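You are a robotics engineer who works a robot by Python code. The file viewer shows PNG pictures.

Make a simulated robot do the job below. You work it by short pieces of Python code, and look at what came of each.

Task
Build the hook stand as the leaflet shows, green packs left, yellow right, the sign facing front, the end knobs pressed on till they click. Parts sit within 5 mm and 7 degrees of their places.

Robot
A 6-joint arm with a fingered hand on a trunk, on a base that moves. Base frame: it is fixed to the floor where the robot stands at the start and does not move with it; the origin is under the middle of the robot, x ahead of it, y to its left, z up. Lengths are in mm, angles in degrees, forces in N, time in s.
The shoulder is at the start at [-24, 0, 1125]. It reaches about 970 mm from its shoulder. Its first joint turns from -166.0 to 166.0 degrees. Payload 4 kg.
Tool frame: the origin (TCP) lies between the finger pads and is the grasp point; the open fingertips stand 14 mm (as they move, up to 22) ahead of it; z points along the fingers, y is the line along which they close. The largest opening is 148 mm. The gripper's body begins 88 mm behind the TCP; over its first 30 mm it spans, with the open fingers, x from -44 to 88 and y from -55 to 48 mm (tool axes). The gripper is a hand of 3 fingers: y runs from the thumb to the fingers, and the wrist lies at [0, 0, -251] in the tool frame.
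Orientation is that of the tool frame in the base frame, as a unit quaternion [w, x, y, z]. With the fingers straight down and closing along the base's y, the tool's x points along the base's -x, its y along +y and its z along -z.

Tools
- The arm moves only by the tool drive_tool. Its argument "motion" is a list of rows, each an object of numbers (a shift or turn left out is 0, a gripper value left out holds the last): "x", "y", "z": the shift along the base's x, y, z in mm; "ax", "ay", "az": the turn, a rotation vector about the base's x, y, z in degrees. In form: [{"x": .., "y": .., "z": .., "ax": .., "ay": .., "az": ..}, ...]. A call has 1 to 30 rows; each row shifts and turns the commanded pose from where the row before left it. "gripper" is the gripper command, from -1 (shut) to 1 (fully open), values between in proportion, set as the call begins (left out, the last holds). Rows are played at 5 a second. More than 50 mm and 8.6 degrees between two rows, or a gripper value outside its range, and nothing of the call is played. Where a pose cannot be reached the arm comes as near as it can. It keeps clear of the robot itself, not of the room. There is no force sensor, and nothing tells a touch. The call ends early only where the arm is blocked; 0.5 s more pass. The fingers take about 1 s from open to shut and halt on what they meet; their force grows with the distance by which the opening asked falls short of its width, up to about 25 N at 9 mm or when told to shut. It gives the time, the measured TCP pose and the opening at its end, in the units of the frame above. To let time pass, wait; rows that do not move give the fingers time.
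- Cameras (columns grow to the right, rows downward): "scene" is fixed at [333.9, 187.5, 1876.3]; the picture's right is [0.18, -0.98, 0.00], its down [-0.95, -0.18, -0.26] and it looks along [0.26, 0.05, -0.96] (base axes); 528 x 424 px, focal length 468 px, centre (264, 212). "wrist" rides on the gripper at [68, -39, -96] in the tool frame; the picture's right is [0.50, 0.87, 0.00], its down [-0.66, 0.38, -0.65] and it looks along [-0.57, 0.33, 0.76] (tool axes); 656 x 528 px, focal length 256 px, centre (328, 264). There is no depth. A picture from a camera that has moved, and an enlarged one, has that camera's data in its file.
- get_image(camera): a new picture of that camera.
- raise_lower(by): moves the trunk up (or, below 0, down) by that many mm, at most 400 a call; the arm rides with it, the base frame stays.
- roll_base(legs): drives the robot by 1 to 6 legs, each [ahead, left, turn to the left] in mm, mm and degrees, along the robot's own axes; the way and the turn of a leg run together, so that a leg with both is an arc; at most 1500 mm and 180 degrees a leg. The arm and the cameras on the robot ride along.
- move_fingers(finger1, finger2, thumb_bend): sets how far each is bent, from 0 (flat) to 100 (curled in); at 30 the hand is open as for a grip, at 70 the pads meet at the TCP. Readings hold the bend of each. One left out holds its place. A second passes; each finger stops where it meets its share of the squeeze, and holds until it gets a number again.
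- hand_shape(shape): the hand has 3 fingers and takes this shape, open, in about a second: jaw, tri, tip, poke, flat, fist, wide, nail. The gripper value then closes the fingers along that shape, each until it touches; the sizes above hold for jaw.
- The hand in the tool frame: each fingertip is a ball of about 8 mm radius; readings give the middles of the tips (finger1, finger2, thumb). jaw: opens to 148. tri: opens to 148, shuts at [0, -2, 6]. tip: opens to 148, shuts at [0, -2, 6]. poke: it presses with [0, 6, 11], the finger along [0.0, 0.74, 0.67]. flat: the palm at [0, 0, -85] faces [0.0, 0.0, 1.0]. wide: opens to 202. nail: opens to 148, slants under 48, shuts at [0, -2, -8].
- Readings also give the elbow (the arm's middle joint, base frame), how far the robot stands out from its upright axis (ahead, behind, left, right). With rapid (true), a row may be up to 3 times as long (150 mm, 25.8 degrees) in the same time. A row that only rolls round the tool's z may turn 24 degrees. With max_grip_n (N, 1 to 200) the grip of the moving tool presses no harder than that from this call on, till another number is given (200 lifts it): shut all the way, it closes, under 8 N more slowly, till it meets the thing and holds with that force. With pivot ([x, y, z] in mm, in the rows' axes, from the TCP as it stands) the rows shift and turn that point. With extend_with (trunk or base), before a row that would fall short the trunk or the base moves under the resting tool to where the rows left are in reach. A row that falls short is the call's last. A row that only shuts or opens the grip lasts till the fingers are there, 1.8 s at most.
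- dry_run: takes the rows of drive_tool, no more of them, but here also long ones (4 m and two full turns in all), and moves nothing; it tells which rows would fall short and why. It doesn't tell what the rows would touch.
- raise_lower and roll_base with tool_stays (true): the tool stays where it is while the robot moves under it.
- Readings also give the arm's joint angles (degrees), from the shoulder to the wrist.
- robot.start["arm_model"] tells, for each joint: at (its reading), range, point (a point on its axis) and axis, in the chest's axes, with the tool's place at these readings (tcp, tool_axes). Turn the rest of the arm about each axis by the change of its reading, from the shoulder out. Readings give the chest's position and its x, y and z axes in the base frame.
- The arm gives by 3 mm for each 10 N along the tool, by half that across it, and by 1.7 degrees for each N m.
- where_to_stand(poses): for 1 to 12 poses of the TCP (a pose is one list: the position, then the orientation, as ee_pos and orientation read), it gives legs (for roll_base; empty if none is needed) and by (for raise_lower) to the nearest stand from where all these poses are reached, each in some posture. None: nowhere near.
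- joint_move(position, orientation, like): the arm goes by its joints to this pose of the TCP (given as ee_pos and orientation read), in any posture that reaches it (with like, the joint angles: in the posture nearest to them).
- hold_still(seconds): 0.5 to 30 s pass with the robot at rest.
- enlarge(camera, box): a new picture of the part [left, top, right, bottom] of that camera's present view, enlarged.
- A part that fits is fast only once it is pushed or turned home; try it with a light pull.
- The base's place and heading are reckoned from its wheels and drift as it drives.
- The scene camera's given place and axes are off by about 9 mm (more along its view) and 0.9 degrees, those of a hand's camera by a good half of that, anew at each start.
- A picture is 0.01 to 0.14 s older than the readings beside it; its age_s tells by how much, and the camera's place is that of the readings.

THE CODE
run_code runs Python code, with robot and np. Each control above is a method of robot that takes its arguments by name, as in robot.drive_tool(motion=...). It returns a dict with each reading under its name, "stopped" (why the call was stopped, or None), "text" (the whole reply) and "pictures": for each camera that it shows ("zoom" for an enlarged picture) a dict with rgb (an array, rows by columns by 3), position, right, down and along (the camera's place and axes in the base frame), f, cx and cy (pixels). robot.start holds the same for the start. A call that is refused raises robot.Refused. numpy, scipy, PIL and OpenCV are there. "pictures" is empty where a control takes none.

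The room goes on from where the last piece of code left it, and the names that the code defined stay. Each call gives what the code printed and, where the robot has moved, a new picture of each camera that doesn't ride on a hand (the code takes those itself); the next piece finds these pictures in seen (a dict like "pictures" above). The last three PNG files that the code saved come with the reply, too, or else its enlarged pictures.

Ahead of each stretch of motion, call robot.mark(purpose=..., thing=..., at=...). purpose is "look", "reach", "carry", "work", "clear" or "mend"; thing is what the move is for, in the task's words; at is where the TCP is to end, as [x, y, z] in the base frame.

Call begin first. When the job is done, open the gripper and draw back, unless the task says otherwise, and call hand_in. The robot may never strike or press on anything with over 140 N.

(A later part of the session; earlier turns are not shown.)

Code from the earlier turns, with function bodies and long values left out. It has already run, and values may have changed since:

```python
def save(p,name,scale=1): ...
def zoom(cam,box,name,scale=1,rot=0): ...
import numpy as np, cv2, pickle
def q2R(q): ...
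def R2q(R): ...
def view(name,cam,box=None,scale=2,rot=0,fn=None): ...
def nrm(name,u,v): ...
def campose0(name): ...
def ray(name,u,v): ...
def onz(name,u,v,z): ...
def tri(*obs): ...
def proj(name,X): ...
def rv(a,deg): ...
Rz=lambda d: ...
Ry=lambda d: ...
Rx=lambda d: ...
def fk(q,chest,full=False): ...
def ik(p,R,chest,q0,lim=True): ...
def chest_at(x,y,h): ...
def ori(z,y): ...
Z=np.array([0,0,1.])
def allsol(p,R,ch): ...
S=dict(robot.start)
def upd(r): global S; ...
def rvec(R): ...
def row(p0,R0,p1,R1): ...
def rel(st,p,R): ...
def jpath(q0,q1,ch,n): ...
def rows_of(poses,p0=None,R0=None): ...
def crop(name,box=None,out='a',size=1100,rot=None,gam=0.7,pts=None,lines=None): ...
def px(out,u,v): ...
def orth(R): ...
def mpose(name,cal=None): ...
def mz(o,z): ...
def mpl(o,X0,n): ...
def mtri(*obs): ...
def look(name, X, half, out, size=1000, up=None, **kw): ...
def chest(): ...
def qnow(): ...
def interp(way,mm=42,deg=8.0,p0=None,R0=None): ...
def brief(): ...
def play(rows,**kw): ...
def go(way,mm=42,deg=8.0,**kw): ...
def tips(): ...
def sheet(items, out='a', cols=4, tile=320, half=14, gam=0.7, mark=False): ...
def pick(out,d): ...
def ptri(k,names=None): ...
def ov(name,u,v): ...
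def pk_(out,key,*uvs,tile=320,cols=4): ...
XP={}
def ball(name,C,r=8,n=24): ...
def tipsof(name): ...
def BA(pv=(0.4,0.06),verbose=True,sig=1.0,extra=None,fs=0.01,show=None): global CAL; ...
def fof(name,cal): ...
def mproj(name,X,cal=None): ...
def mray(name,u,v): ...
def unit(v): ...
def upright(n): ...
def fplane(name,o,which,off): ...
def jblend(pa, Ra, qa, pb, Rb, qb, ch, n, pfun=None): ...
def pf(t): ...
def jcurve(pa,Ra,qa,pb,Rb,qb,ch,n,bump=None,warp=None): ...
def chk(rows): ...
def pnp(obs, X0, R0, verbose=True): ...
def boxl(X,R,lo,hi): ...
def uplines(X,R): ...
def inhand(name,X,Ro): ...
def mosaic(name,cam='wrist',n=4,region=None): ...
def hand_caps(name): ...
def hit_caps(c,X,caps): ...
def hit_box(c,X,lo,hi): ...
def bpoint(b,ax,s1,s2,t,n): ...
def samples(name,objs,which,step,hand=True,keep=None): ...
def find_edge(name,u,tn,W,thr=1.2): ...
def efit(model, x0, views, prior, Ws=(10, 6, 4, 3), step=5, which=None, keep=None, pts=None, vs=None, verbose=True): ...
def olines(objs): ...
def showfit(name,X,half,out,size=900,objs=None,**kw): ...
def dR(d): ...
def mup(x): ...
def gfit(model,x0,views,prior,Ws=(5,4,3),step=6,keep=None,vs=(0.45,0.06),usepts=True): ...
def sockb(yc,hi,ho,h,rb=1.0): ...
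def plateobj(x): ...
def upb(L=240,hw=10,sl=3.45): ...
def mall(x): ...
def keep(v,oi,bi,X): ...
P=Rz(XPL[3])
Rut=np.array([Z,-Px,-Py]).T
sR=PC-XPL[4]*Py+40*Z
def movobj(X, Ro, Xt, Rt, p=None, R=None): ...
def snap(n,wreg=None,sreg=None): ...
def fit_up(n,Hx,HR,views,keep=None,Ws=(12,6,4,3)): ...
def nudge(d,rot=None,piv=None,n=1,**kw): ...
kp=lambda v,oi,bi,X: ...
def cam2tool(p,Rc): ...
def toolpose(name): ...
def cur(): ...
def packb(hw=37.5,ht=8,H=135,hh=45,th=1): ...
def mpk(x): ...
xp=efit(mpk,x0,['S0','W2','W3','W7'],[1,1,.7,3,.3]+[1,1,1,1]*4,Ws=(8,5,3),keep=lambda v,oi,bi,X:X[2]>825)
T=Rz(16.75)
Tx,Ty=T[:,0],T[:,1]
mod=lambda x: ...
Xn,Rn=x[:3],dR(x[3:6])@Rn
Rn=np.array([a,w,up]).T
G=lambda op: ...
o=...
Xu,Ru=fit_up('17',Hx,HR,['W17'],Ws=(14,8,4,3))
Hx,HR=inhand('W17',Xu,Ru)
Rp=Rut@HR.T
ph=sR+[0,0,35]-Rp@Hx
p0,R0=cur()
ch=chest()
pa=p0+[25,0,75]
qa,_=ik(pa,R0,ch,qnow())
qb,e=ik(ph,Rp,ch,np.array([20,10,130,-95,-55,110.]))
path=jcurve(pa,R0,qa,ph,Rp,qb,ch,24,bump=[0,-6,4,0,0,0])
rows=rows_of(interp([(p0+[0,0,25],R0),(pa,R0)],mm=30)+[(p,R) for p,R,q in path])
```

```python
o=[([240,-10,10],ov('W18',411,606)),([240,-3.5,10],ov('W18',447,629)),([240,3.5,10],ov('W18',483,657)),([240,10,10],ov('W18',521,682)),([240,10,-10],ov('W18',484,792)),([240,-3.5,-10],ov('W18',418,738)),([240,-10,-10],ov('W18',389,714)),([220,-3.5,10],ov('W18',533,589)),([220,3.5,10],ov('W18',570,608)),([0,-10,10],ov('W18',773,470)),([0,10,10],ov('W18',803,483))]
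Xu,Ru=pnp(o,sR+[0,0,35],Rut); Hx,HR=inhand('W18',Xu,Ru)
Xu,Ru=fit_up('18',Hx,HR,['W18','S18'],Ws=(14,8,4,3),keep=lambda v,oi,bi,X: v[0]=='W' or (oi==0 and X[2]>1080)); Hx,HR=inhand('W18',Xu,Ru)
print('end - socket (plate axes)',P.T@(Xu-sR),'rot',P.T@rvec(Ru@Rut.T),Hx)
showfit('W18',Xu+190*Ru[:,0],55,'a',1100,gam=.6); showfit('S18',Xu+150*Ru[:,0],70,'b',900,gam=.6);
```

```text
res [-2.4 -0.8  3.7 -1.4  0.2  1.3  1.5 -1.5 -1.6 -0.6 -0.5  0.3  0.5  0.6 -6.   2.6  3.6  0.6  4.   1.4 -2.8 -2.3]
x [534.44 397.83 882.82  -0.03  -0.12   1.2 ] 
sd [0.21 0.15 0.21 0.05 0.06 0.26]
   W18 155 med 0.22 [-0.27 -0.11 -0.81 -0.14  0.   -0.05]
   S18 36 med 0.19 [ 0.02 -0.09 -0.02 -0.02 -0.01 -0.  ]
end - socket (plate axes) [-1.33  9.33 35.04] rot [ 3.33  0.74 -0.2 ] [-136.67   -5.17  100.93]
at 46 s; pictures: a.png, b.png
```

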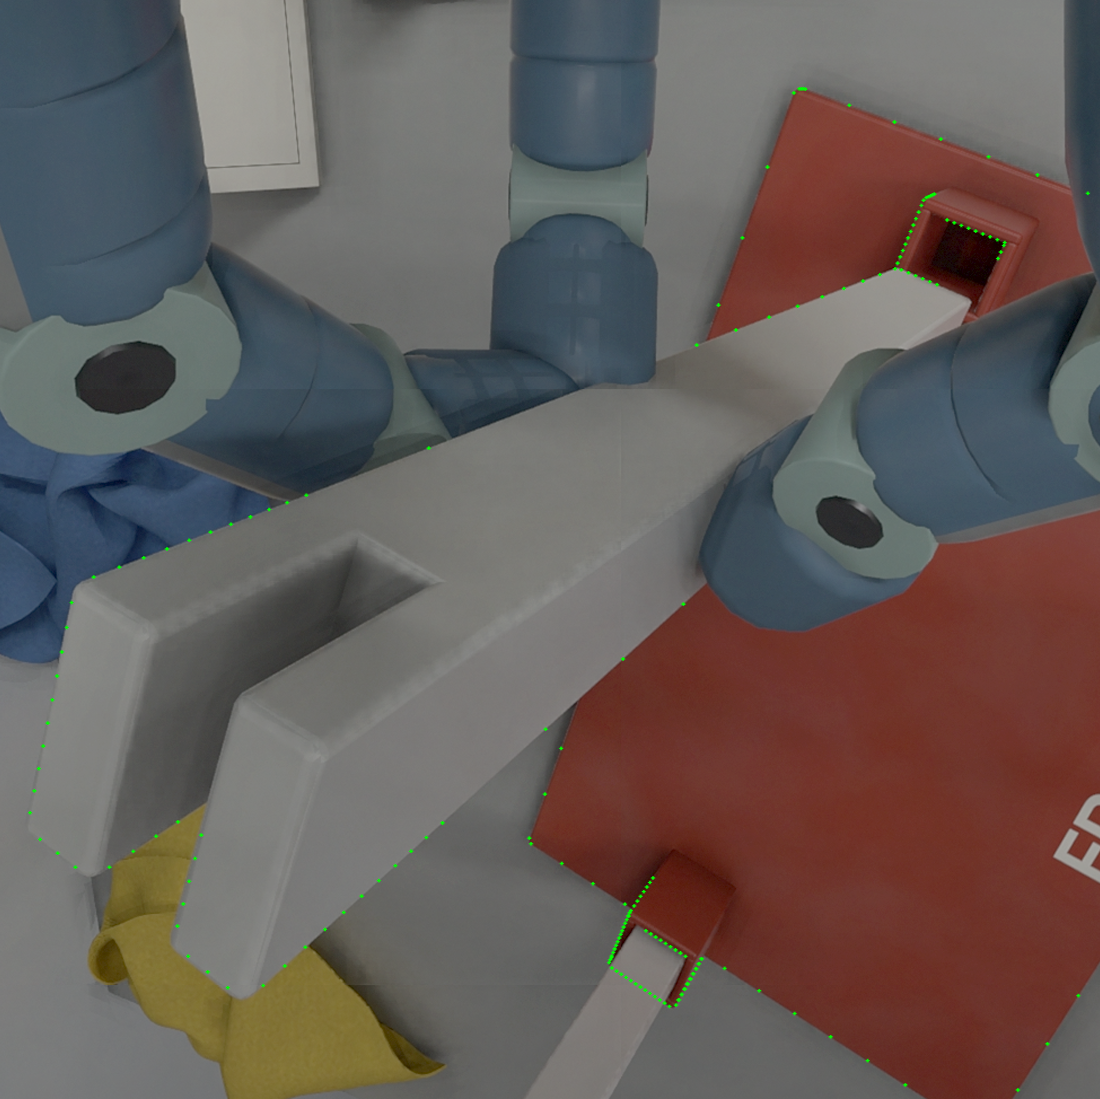

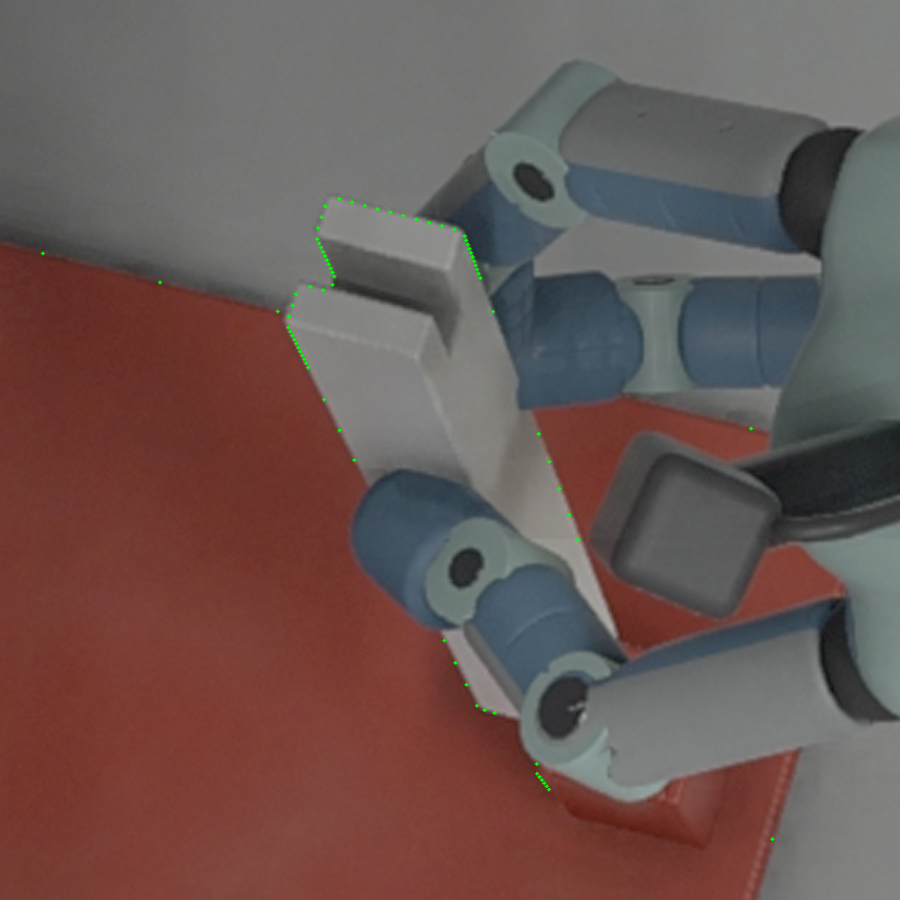

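```python
nudge(sR+[0,0,2.5]-Xu,rvec(Rut@Ru.T),Xu,n=3)
snap('19',None,[132,106,264,318])
kp=lambda v,oi,bi,X: (v[0]=='W' or (oi==0 and X[2]>1050)) and not (oi==1 and 1<=bi and X[1]>600)
Xu,Ru=fit_up('19',Hx,HR,['W19','S19'],keep=kp); Hx,HR=inhand('W19',Xu,Ru)
print('end - socket (plate axes)',P.T@(Xu-sR),'rot',P.T@rvec(Ru@Rut.T),Hx)
showfit('W19',sR,30,'a',900,gam=.55);
```

```text
t 47.0 p [ 539.74  380.57 1020.77] z [0.01, 0.831, -0.556] y [1.0, -0.01, 0.003] gap 22.2 q [  19.9   16.1  130.7 -107.1  -63.4  119. ] stop None
x [535.78 388.1  850.42  -0.09  -0.05  -0.63] 
sd [0.21 0.15 0.22 0.05 0.07 0.23]
   W19 101 med 0.11 [ 0.51  0.01 -0.86 -0.06 -0.02 -0.03]
   S19 38 med 0.25 [-0.07  0.02 -0.01  0.    0.02  0.  ]
end - socket (plate axes) [ 0.56 -0.3   2.64] rot [ 0.04 -0.15 -0.69] [-136.51   -5.17  100.67]
at 47 s; pictures: scene, a.png
```

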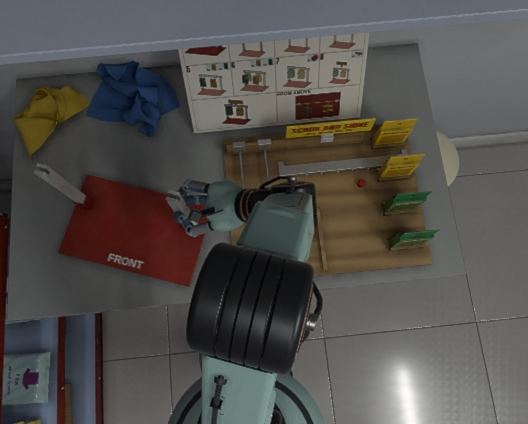

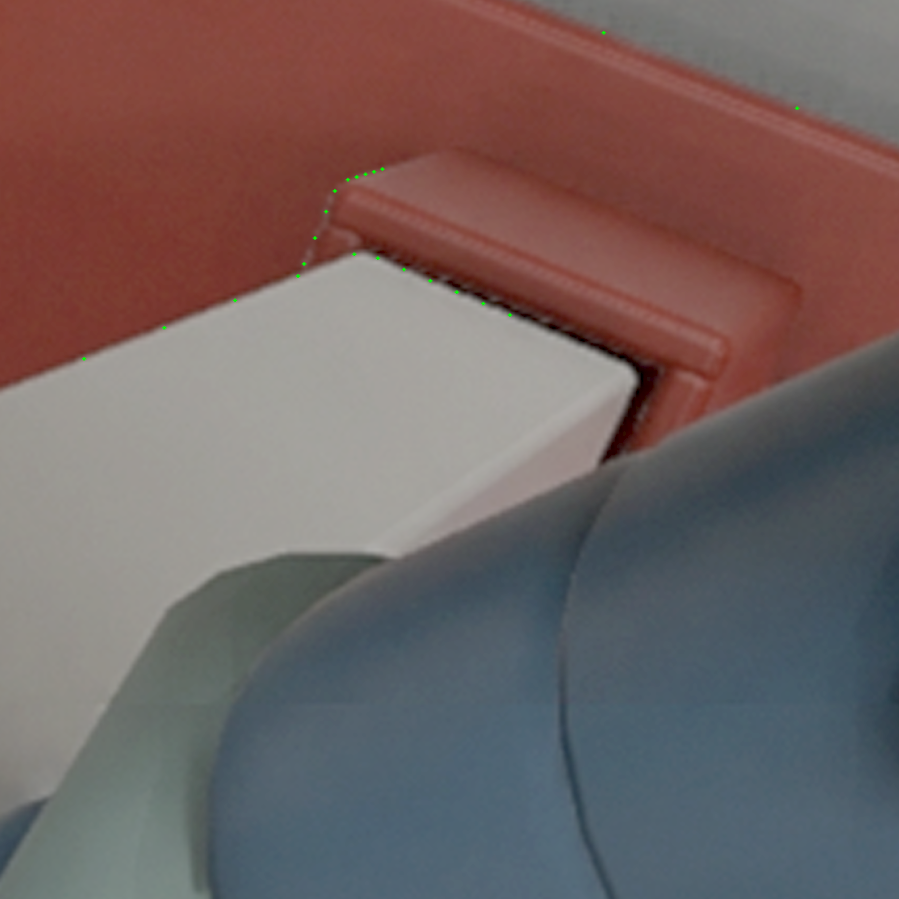

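```python
d=sR-Xu; rr=rvec(Rut@Ru.T)*0.7; d=d+(dR(rr)-np.eye(3))@(cur()[0]-Xu)
play([dict(x=d[0],y=d[1],z=-1,ax=rr[0],ay=rr[1],az=rr[2]),dict(z=-1),dict(z=-2.5),dict(z=-3.5)]); print(S['fingertips'])
snap('20',None,[132,106,264,318])
kp2=lambda v,oi,bi,X: kp(v,oi,bi,X) and not(oi==0 and X[2]<852)
Xu,Ru=fit_up('20',Hx,HR,['W20','S20'],keep=kp2)
print('end - socket (plate axes)',P.T@(Xu-sR),'rot',P.T@rvec(Ru@Rut.T),inhand('W20',Xu,Ru)[0]-Hx)
look('W20',sR,30,'a',900,gam=.55);
```

```text
t 48.1 p [ 541.06  380.11 1012.76] z [0.003, 0.831, -0.557] y [1.0, -0.001, 0.004] gap 22.2 q [  19.9   17.5  130.5 -107.   -63.2  117.8] stop None
[[3.3, 10.6, 0.7], [-6.1, 9.7, 0.8], [0.0, -20.2, 6.1]]
x [535.47 388.66 842.7    0.13   0.12  -0.05] 
sd [0.51 0.49 0.21 0.13 0.14 0.22]
   W20 100 med 0.15 [-0.65  0.68 -0.52 -0.04  0.07 -0.03]
   S20 36 med 0.26 [-0.   -0.12 -0.04 -0.03  0.   -0.01]
end - socket (plate axes) [ 0.22  0.24 -5.08] rot [ 0.15 -0.06 -0.18] [ 0.27 -0.13  0.41]
at 48 s; pictures: scene, a.png
```

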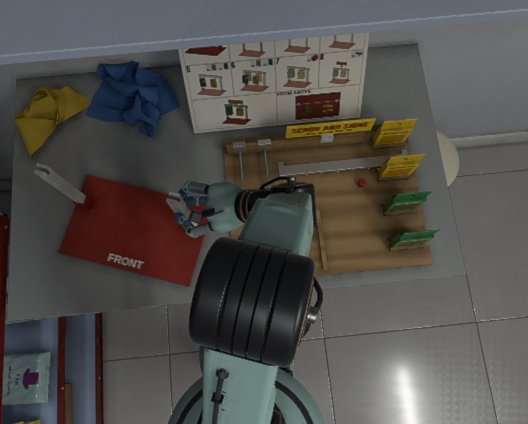

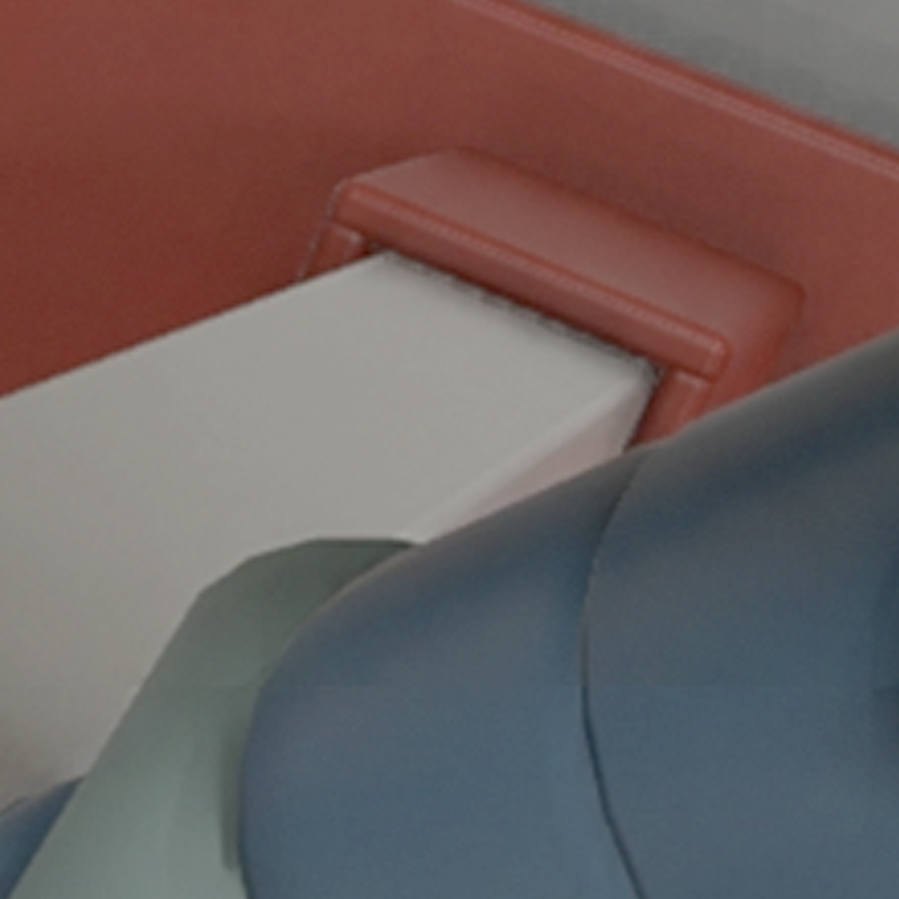

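```python
robot.mark(purpose='work',thing='upright',at=[541,380,977])
play([dict(z=-7)]*4+[dict(z=-5),dict(z=-4)]); print(S['fingertips'])
snap('21',None,[132,106,264,318])
Xu,Ru=fit_up('21',Hx,HR,['W21','S21'],keep=lambda v,oi,bi,X: (v[0]=='W' or (oi==0 and X[2]>1010)) and not (oi==1 and 1<=bi and X[1]>600) and not(oi==0 and X[2]<852))
print('end - socket (plate axes)',P.T@(Xu-sR),'rot',P.T@rvec(Ru@Rut.T),inhand('W21',Xu,Ru)[0]-Hx)
look('S0',[770,75,810],175,'a',1400,gam=.6); look('W14',[725,160,810],75,'b',1000,gam=.6); look('W2',[745,130,810],120,'c',1100,gam=.6);
```

```text
t 49.6 p [540.05 380.52 978.24] z [0.002, 0.832, -0.555] y [1.0, 0.0, 0.003] gap 22.2 q [  19.7   22.9  130.7 -104.   -61.7  111.6] stop None
[[3.3, 10.6, 0.7], [-6.1, 9.7, 0.8], [0.0, -20.2, 6.1]]
x [535.02 388.5  807.95  -0.07   0.16   0.13] 
sd [0.52 0.51 0.2  0.13 0.14 0.22]
   W21 95 med 0.18 [-0.    0.36 -0.97 -0.09  0.01 -0.08]
   S21 38 med 0.13 [ 0.02 -0.09 -0.03 -0.02 -0.   -0.01]
end - socket (plate axes) [ -0.22   0.05 -39.82] rot [0.09 0.01 0.05] [ 0.2  -0.44 -0.06]
at 50 s; pictures: scene, a.png, b.png, c.png
```

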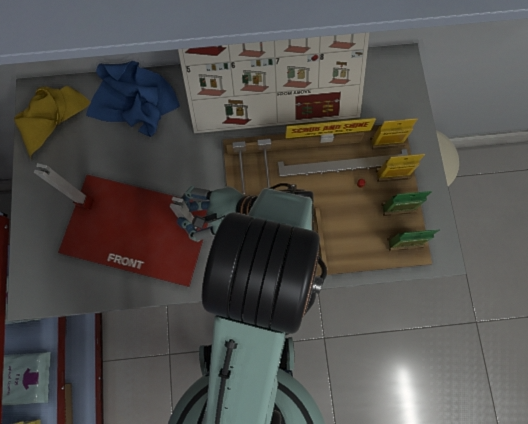

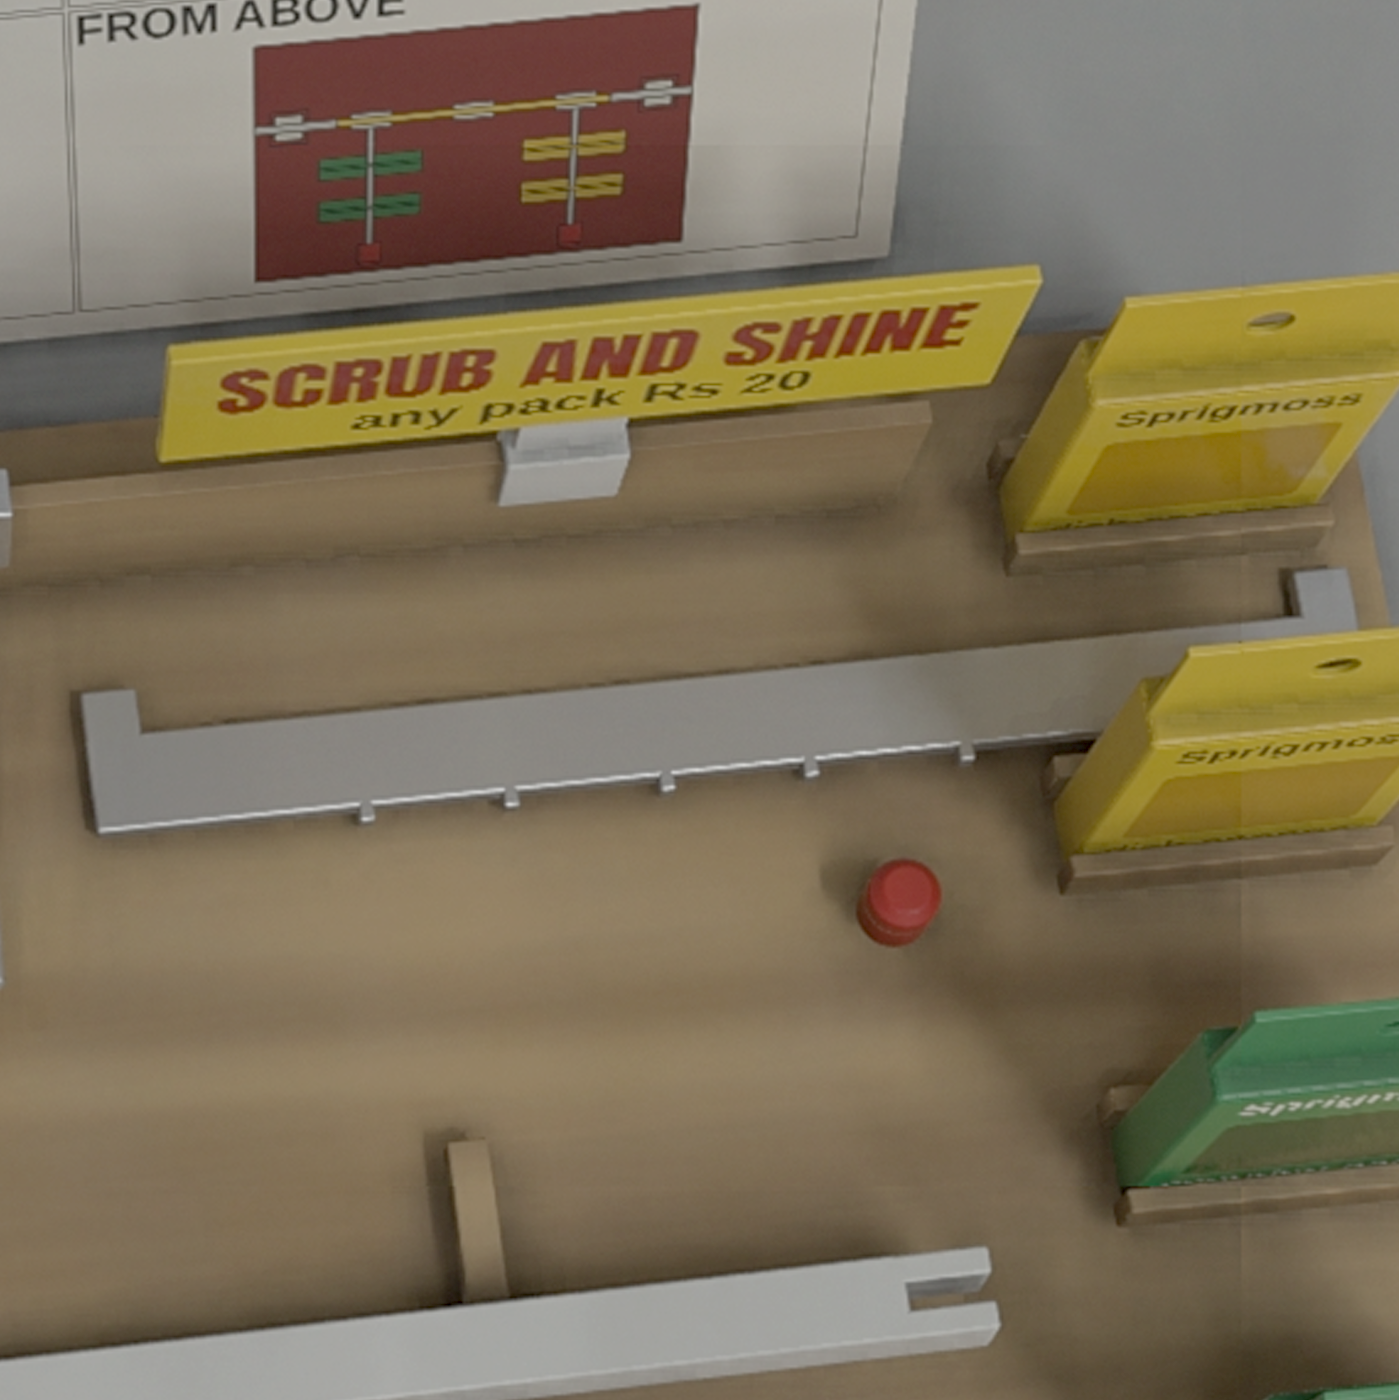

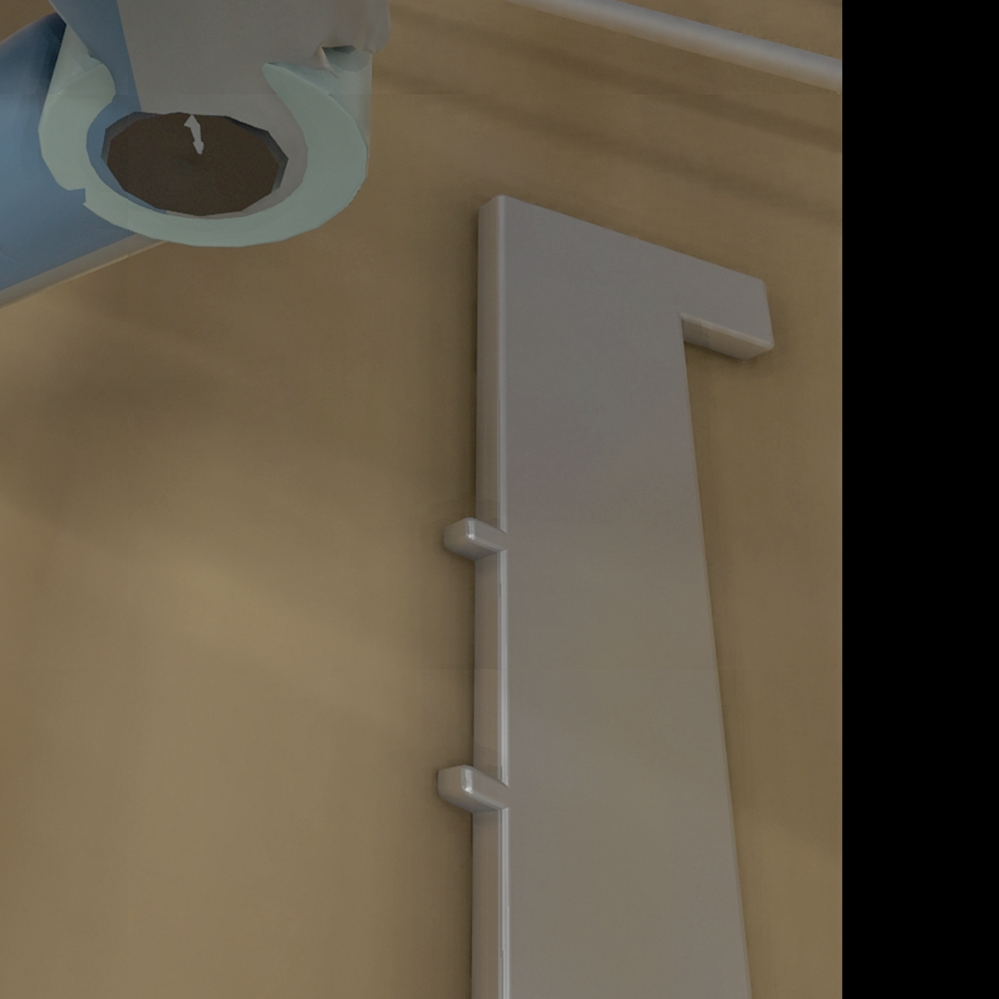

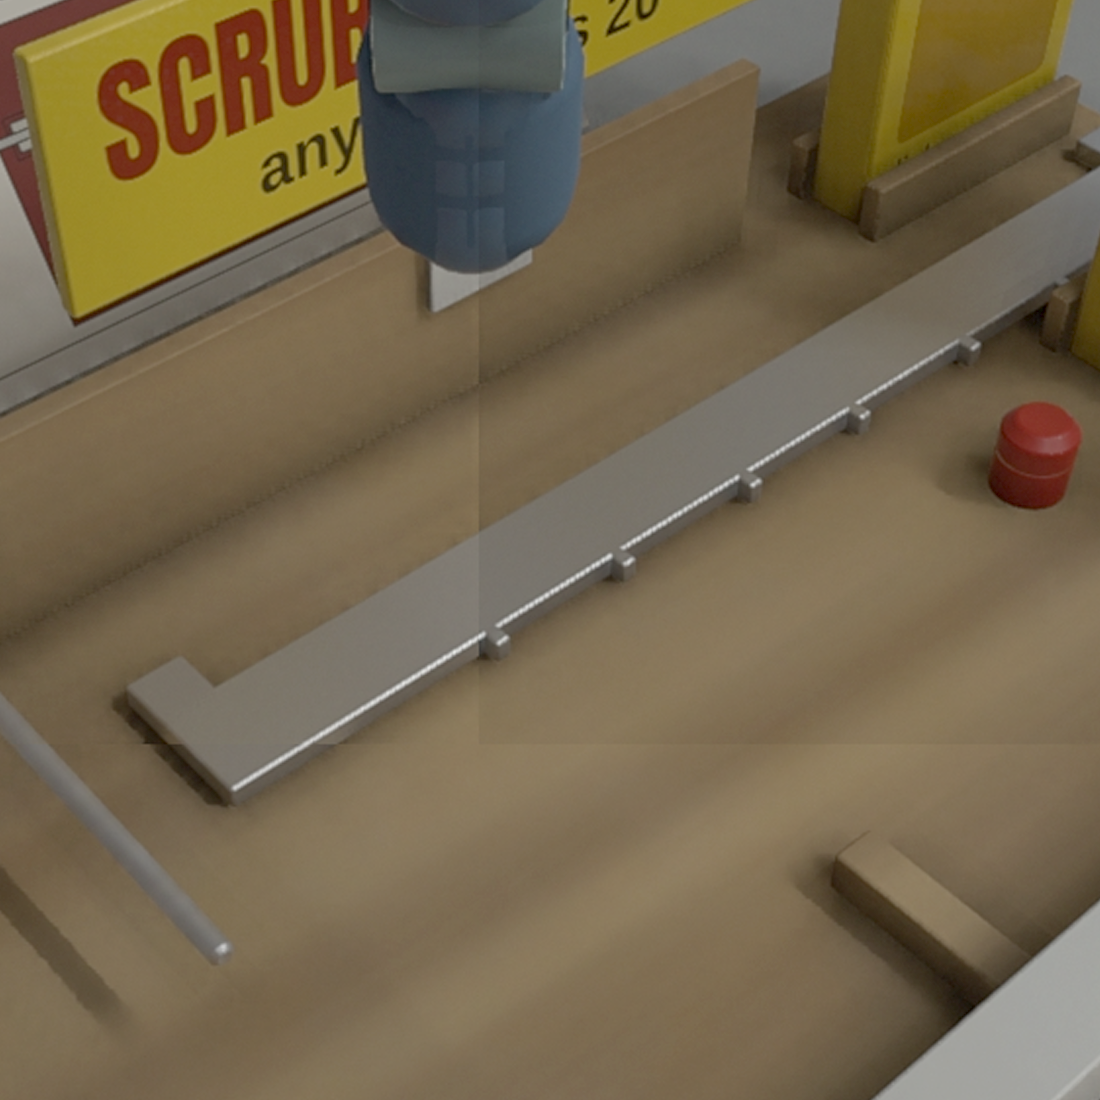

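```python
A=mtri(px('a',97,831),px('b',501,196),px('c',233,790)); Bq=mtri(px('a',82,692),px('b',765,282),px('c',127,693)); C_=mtri(px('a',141,733),px('b',681,317),px('c',214,688)); print(A,Bq,C_)
zb=A[0][2]; Rr=mz(px('a',1345,568),zb); print(Rr,np.linalg.norm(Rr-Bq[0]),np.degrees(np.arctan2(-(Bq[0]-Rr)[0],(Bq[0]-Rr)[1])))
e1=unit(Bq[0]-Rr); e3=-np.cross(e1,Z); print(e1,e3)
for u,v in [(367,812),(512,797),(667,780),(812,765),(967,750)]: X=mz(px('a',u,v),zb); print((X-(Rr+Bq[0])/2)@e1,(X-A[0])@e3)
def barb(hl=160,w=28,lw=14,ld=12,ht=3,p1=18,p2=57,p3=93,pw=2,phh=5):
    b=[([-hl,-ht,-w],[hl,ht,0],.8),([-hl,-ht,-w-ld],[-hl+lw,ht,-w+1],.8),([hl-lw,-ht,-w-ld],[hl,ht,-w+1],.8)]
    for c in (p1,p2,p3):
        for s in (-1,1): b.append(([s*c-pw,-ht,-1],[s*c+pw,ht,phh],.7))
    return b
def RB(yaw): 
    Q=Rz(yaw); return np.array([Q[:,1],np.cross(-Q[:,0],Q[:,1]),-Q[:,0]]).T
print(RB(16),np.linalg.det(RB(16)))
c0=A[0]-160*e1-[0,0,3]
mb=lambda x:[(x[:3],RB(x[3]),barb(*x[4:]))]+mpk(xp)
xb=efit(mb,np.r_[c0,np.degrees(np.arctan2(-e1[0],e1[1])),160,28,14,12,3,18,57,93,2,5],['S0','W0','W1','W2','W3','W14'],[1,1,1,.5,1,1,1,1,.3,1,1,1,.5,.5],Ws=(8,5,3),which=[0],step=4,keep=lambda v,oi,bi,X: X@Ty>-255 or v=='S0')
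showfit('W14',[735,130,810],75,'b',1000,gam=.6); showfit('W2',[745,130,810],120,'c',1100,gam=.6);
look('W7',[760,270,850],75,'a',1200,gam=.6,up=Tx);
```

```text
(array([706.87, 216.14, 811.41]), [0.4, 0.25, 0.34]) (array([741.75, 227.11, 810.73]), [0.5, 0.65, 0.96]) (array([734.19, 210.52, 811.44]), [0.12, 0.22, 0.13])
[835.54 -79.09 811.41] 320.2436088462227 17.02951676030206
[-0.29  0.96 -0.  ] [-0.96 -0.29  0.  ]
93.0800157748527 2.124611681537895
56.76978924825018 1.9757084491082846
17.842245682632846 1.564765254835125
-18.613271352737314 1.4150268029032804
-57.61583550840621 1.5246135794282354
[[-0.28  0.   -0.96]
 [ 0.96  0.   -0.28]
 [ 0.   -1.   -0.  ]] 1.0
x [754.    63.11 809.1   17.12 160.08  24.13  13.07  11.83   3.23  18.28  57.43  93.57   1.9    3.96] 
sd [0.08 0.06 0.06 0.03 0.07 0.12 0.1  0.14 0.06 0.08 0.09 0.09 0.04 0.07]
   S0 88 med 0.57 
   W0 59 med 0.61 
   W1 26 med 1.09 
   W2 72 med 0.75 
   W3 32 med 0.59 
   W14 45 med 0.33
at 50 s; pictures: b.png, c.png, a.png
```

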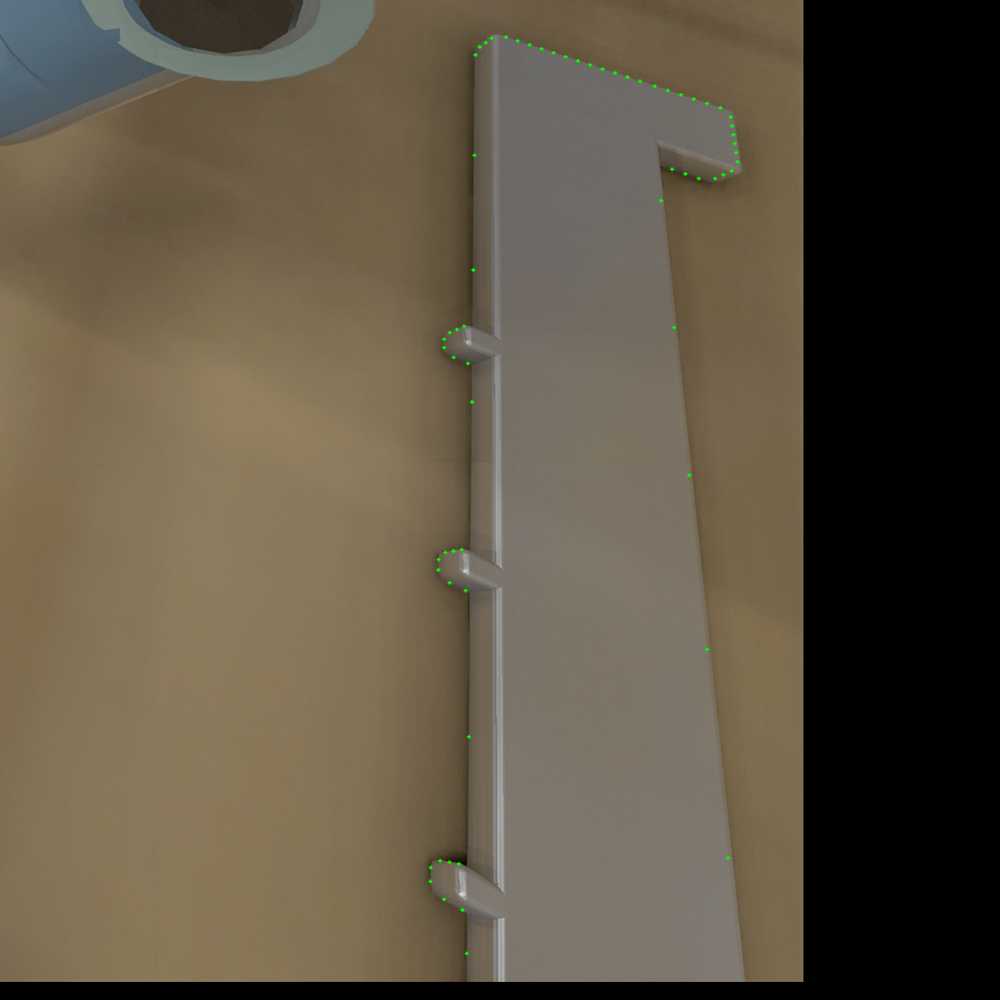

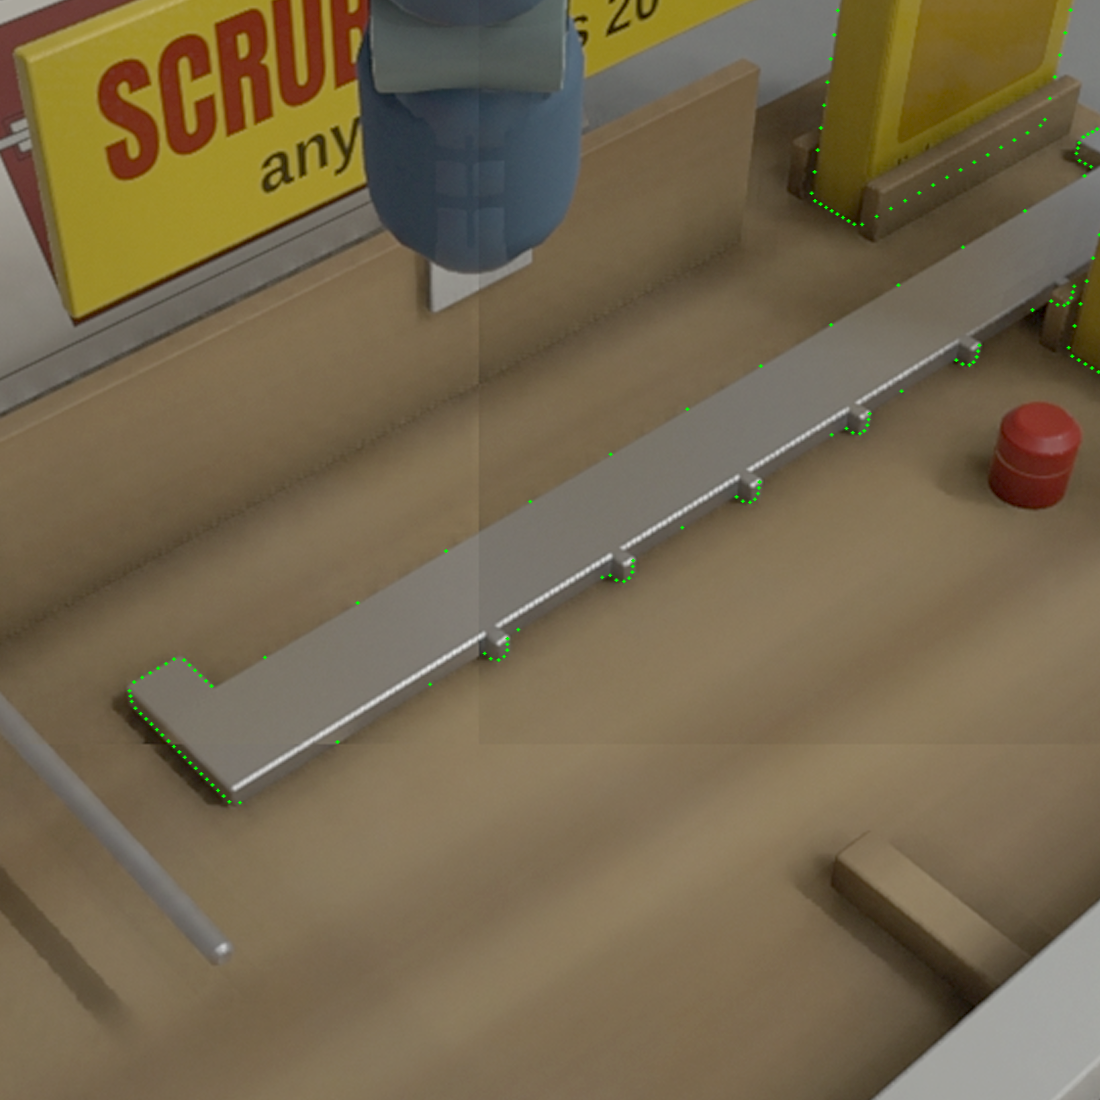

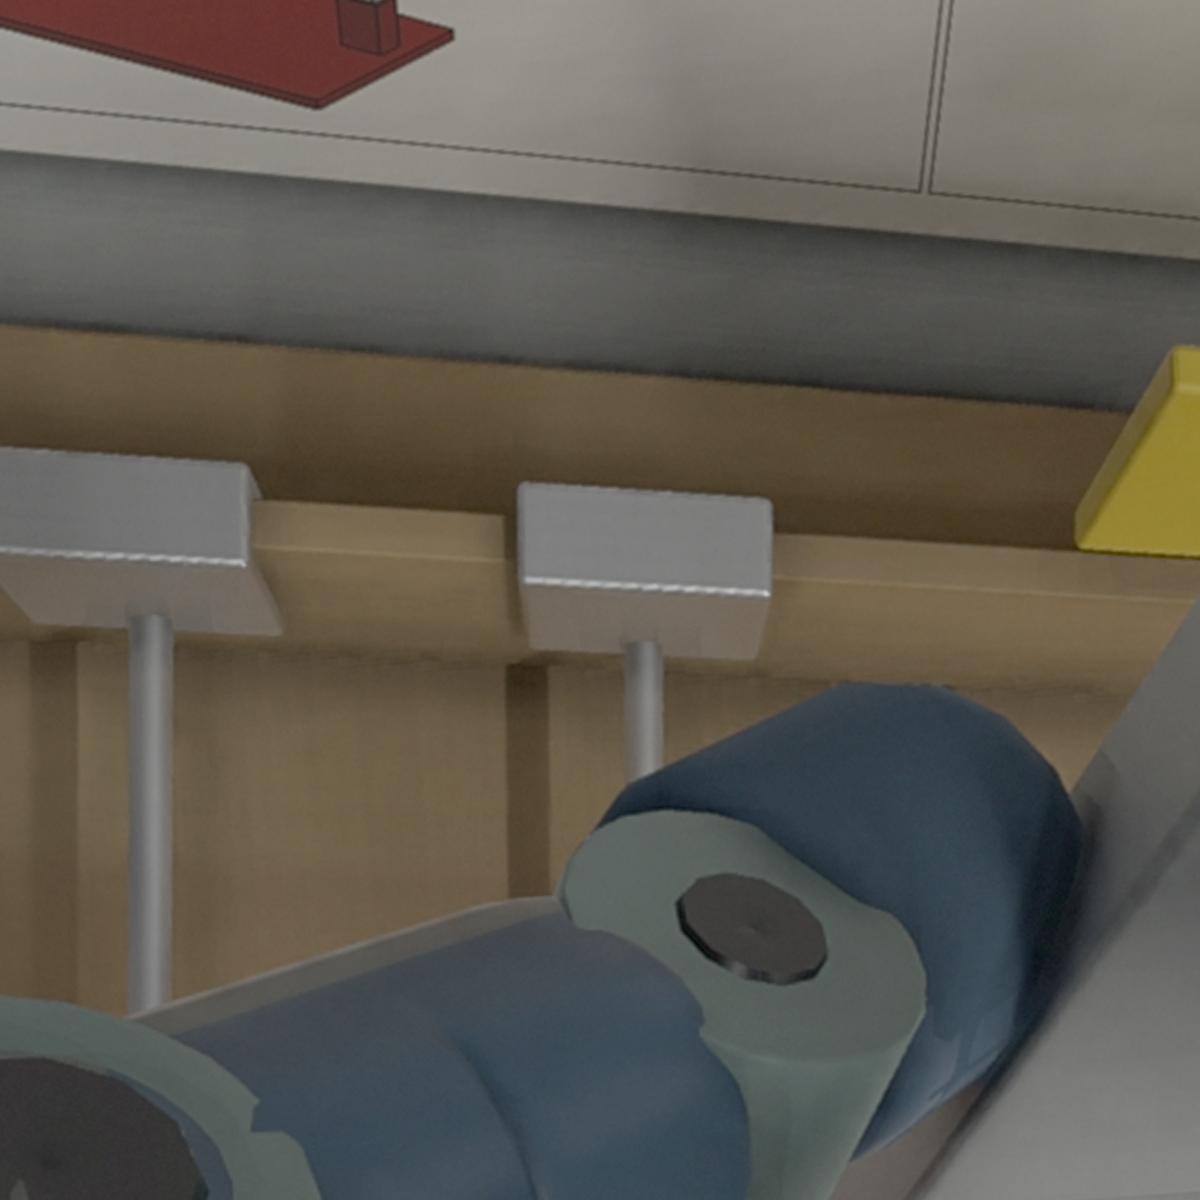

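```python
BARD=xb[4:].copy()
H7=dict(h2tbl=px('a',519,483),h2tbr=px('a',772,498),h2tfl=px('a',521,579),h2tfr=px('a',770,594),h2bfl=px('a',531,649),h2bfr=px('a',757,659),h1tbr=px('a',247,464),h1tfr=px('a',247,562),sgtl=px('a',1173,348))
look('W2',[760,295,845],65,'a',1200,gam=.6); look('W1',[750,320,845],45,'b',900,gam=.6,up=Z); look('W3',[815,95,865],70,'c',1000,gam=.6,up=Z);
```

```text
at 50 s; pictures: a.png, b.png, c.png
```

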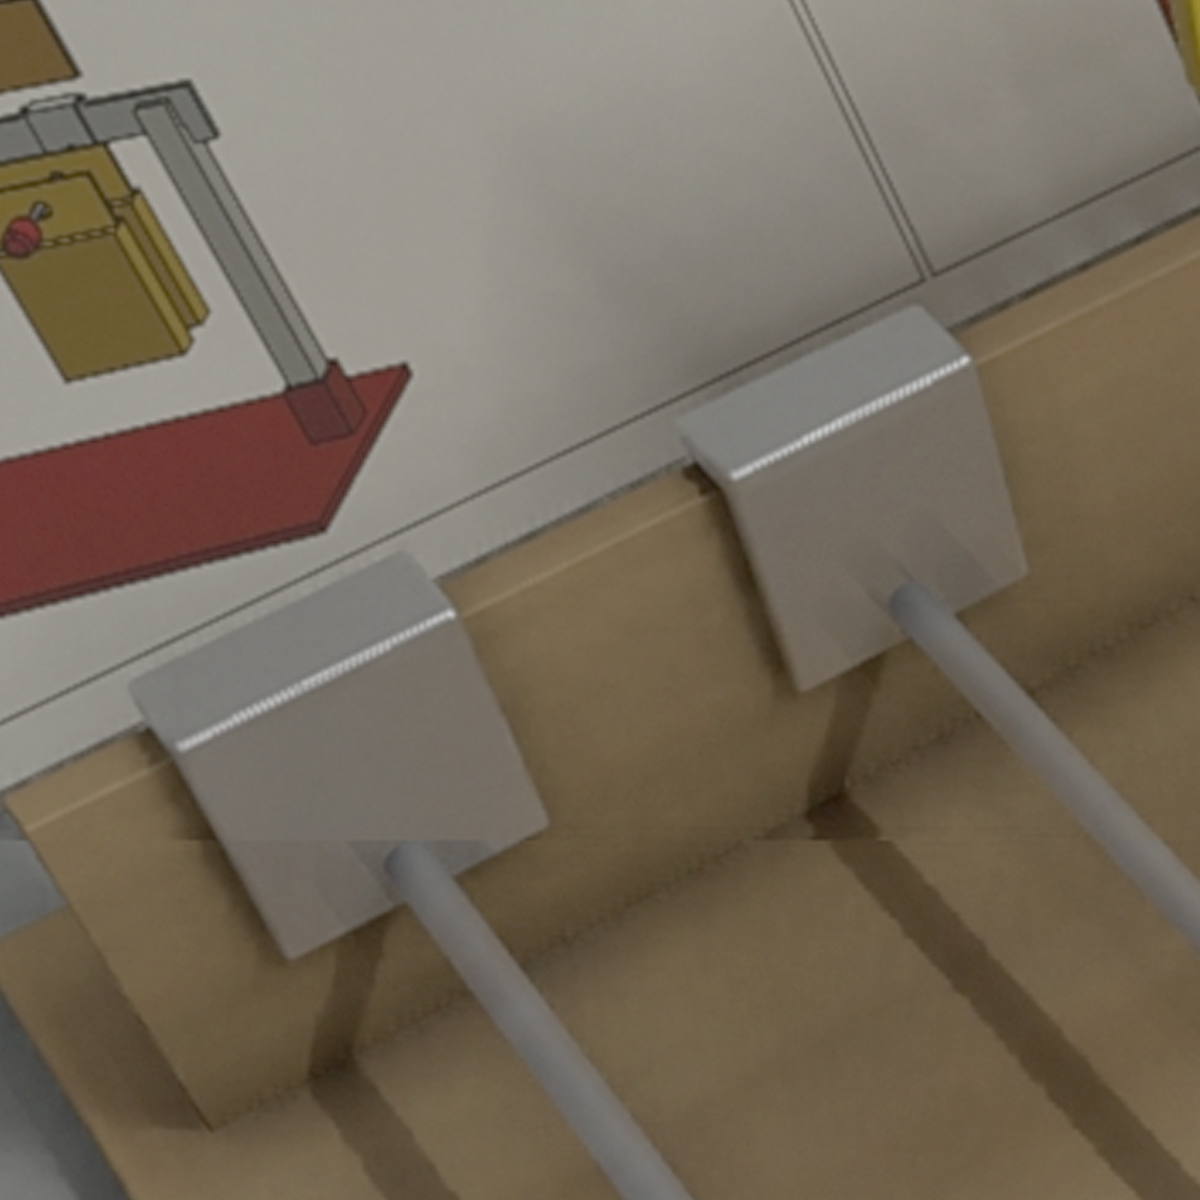

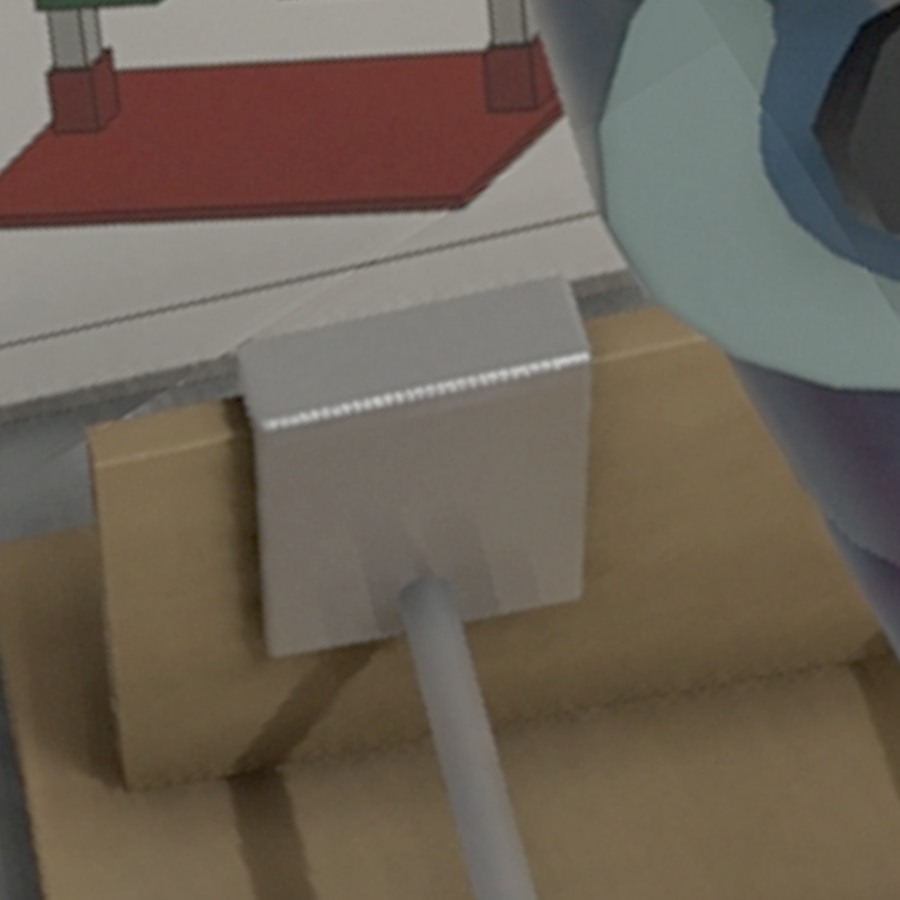

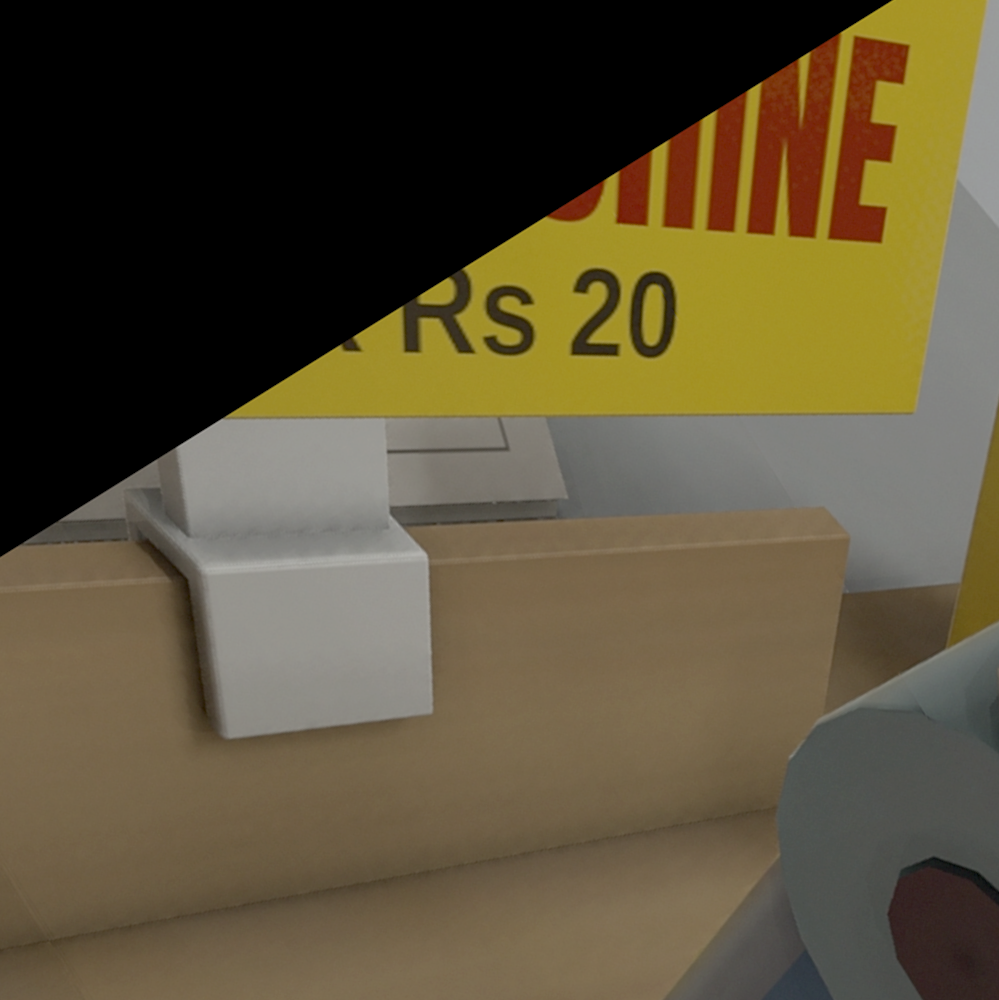

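```python
for k,uv in dict(h2tbl=(678,420),h2tbr=(916,304),h2tfl=(733,477),h2tfr=(970,357),h2bfl=(799,691),h2bfr=(1028,570),h1tbr=(405,551),h1tfr=(455,612)).items():
    X,e=mtri(H7[k],px('a',*uv)); print(k,X,e,T.T@X)
print('rod tips',T.T@XP['r1'],T.T@XP['r2'])
sg=mz(H7['sgtl'],935); print('sign',T.T@sg)
SF=dict(tl=px('c',203,568),tr=px('c',430,556),bl=px('c',228,739),br=px('c',433,713),sbr=px('c',914,413),rail=px('c',849,538))
u0=(T.T@mtri(H7['h2tfl'],px('a',733,477))[0])[0]
for k,o in SF.items(): print(k,T.T@mpl(o,u0*Tx+(4*Tx if k in('sbr','rail') else 0),Tx))
look('W18',[755,315,845],45,'a',900,gam=.6,up=Z); look('W0',[810,100,890],130,'b',1200,gam=.6,up=Z);
```

```text
h2tbl [767.76 281.73 859.81] [0.44, 0.44] [816.38  48.52 859.81]
h2tbr [776.86 253.54 859.42] [0.07, 0.07] [816.97  18.9  859.42]
h2tfl [756.68 278.11 859.58] [0.48, 0.48] [804.72  48.24 859.58]
h2tfr [765.09 250.26 859.9 ] [0.15, 0.15] [804.75  19.14 859.9 ]
h2bfl [756.75 278.39 826.88] [0.1, 0.1] [804.87  48.48 826.88]
h2bfr [765.43 250.08 827.  ] [0.09, 0.09] [805.03  18.88 827.  ]
h1tbr [759.09 311.28 859.49] [0.22, 0.22] [816.59  79.31 859.49]
h1tfr [747.96 307.86 859.39] [0.23, 0.23] [804.95  79.23 859.39]
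rod tips [696.48  93.36 829.82] [696.57  33.35 829.68]
sign [810.49 -14.99 935.  ]
tl [ 804.72 -101.72  860.71]
tr [ 804.72 -131.19  860.54]
bl [ 804.72 -101.99  837.25]
br [ 804.72 -130.91  837.45]
sbr [ 808.72 -215.89  875.45]
rail [ 808.72 -206.7   855.84]
at 50 s; pictures: a.png, b.png
```

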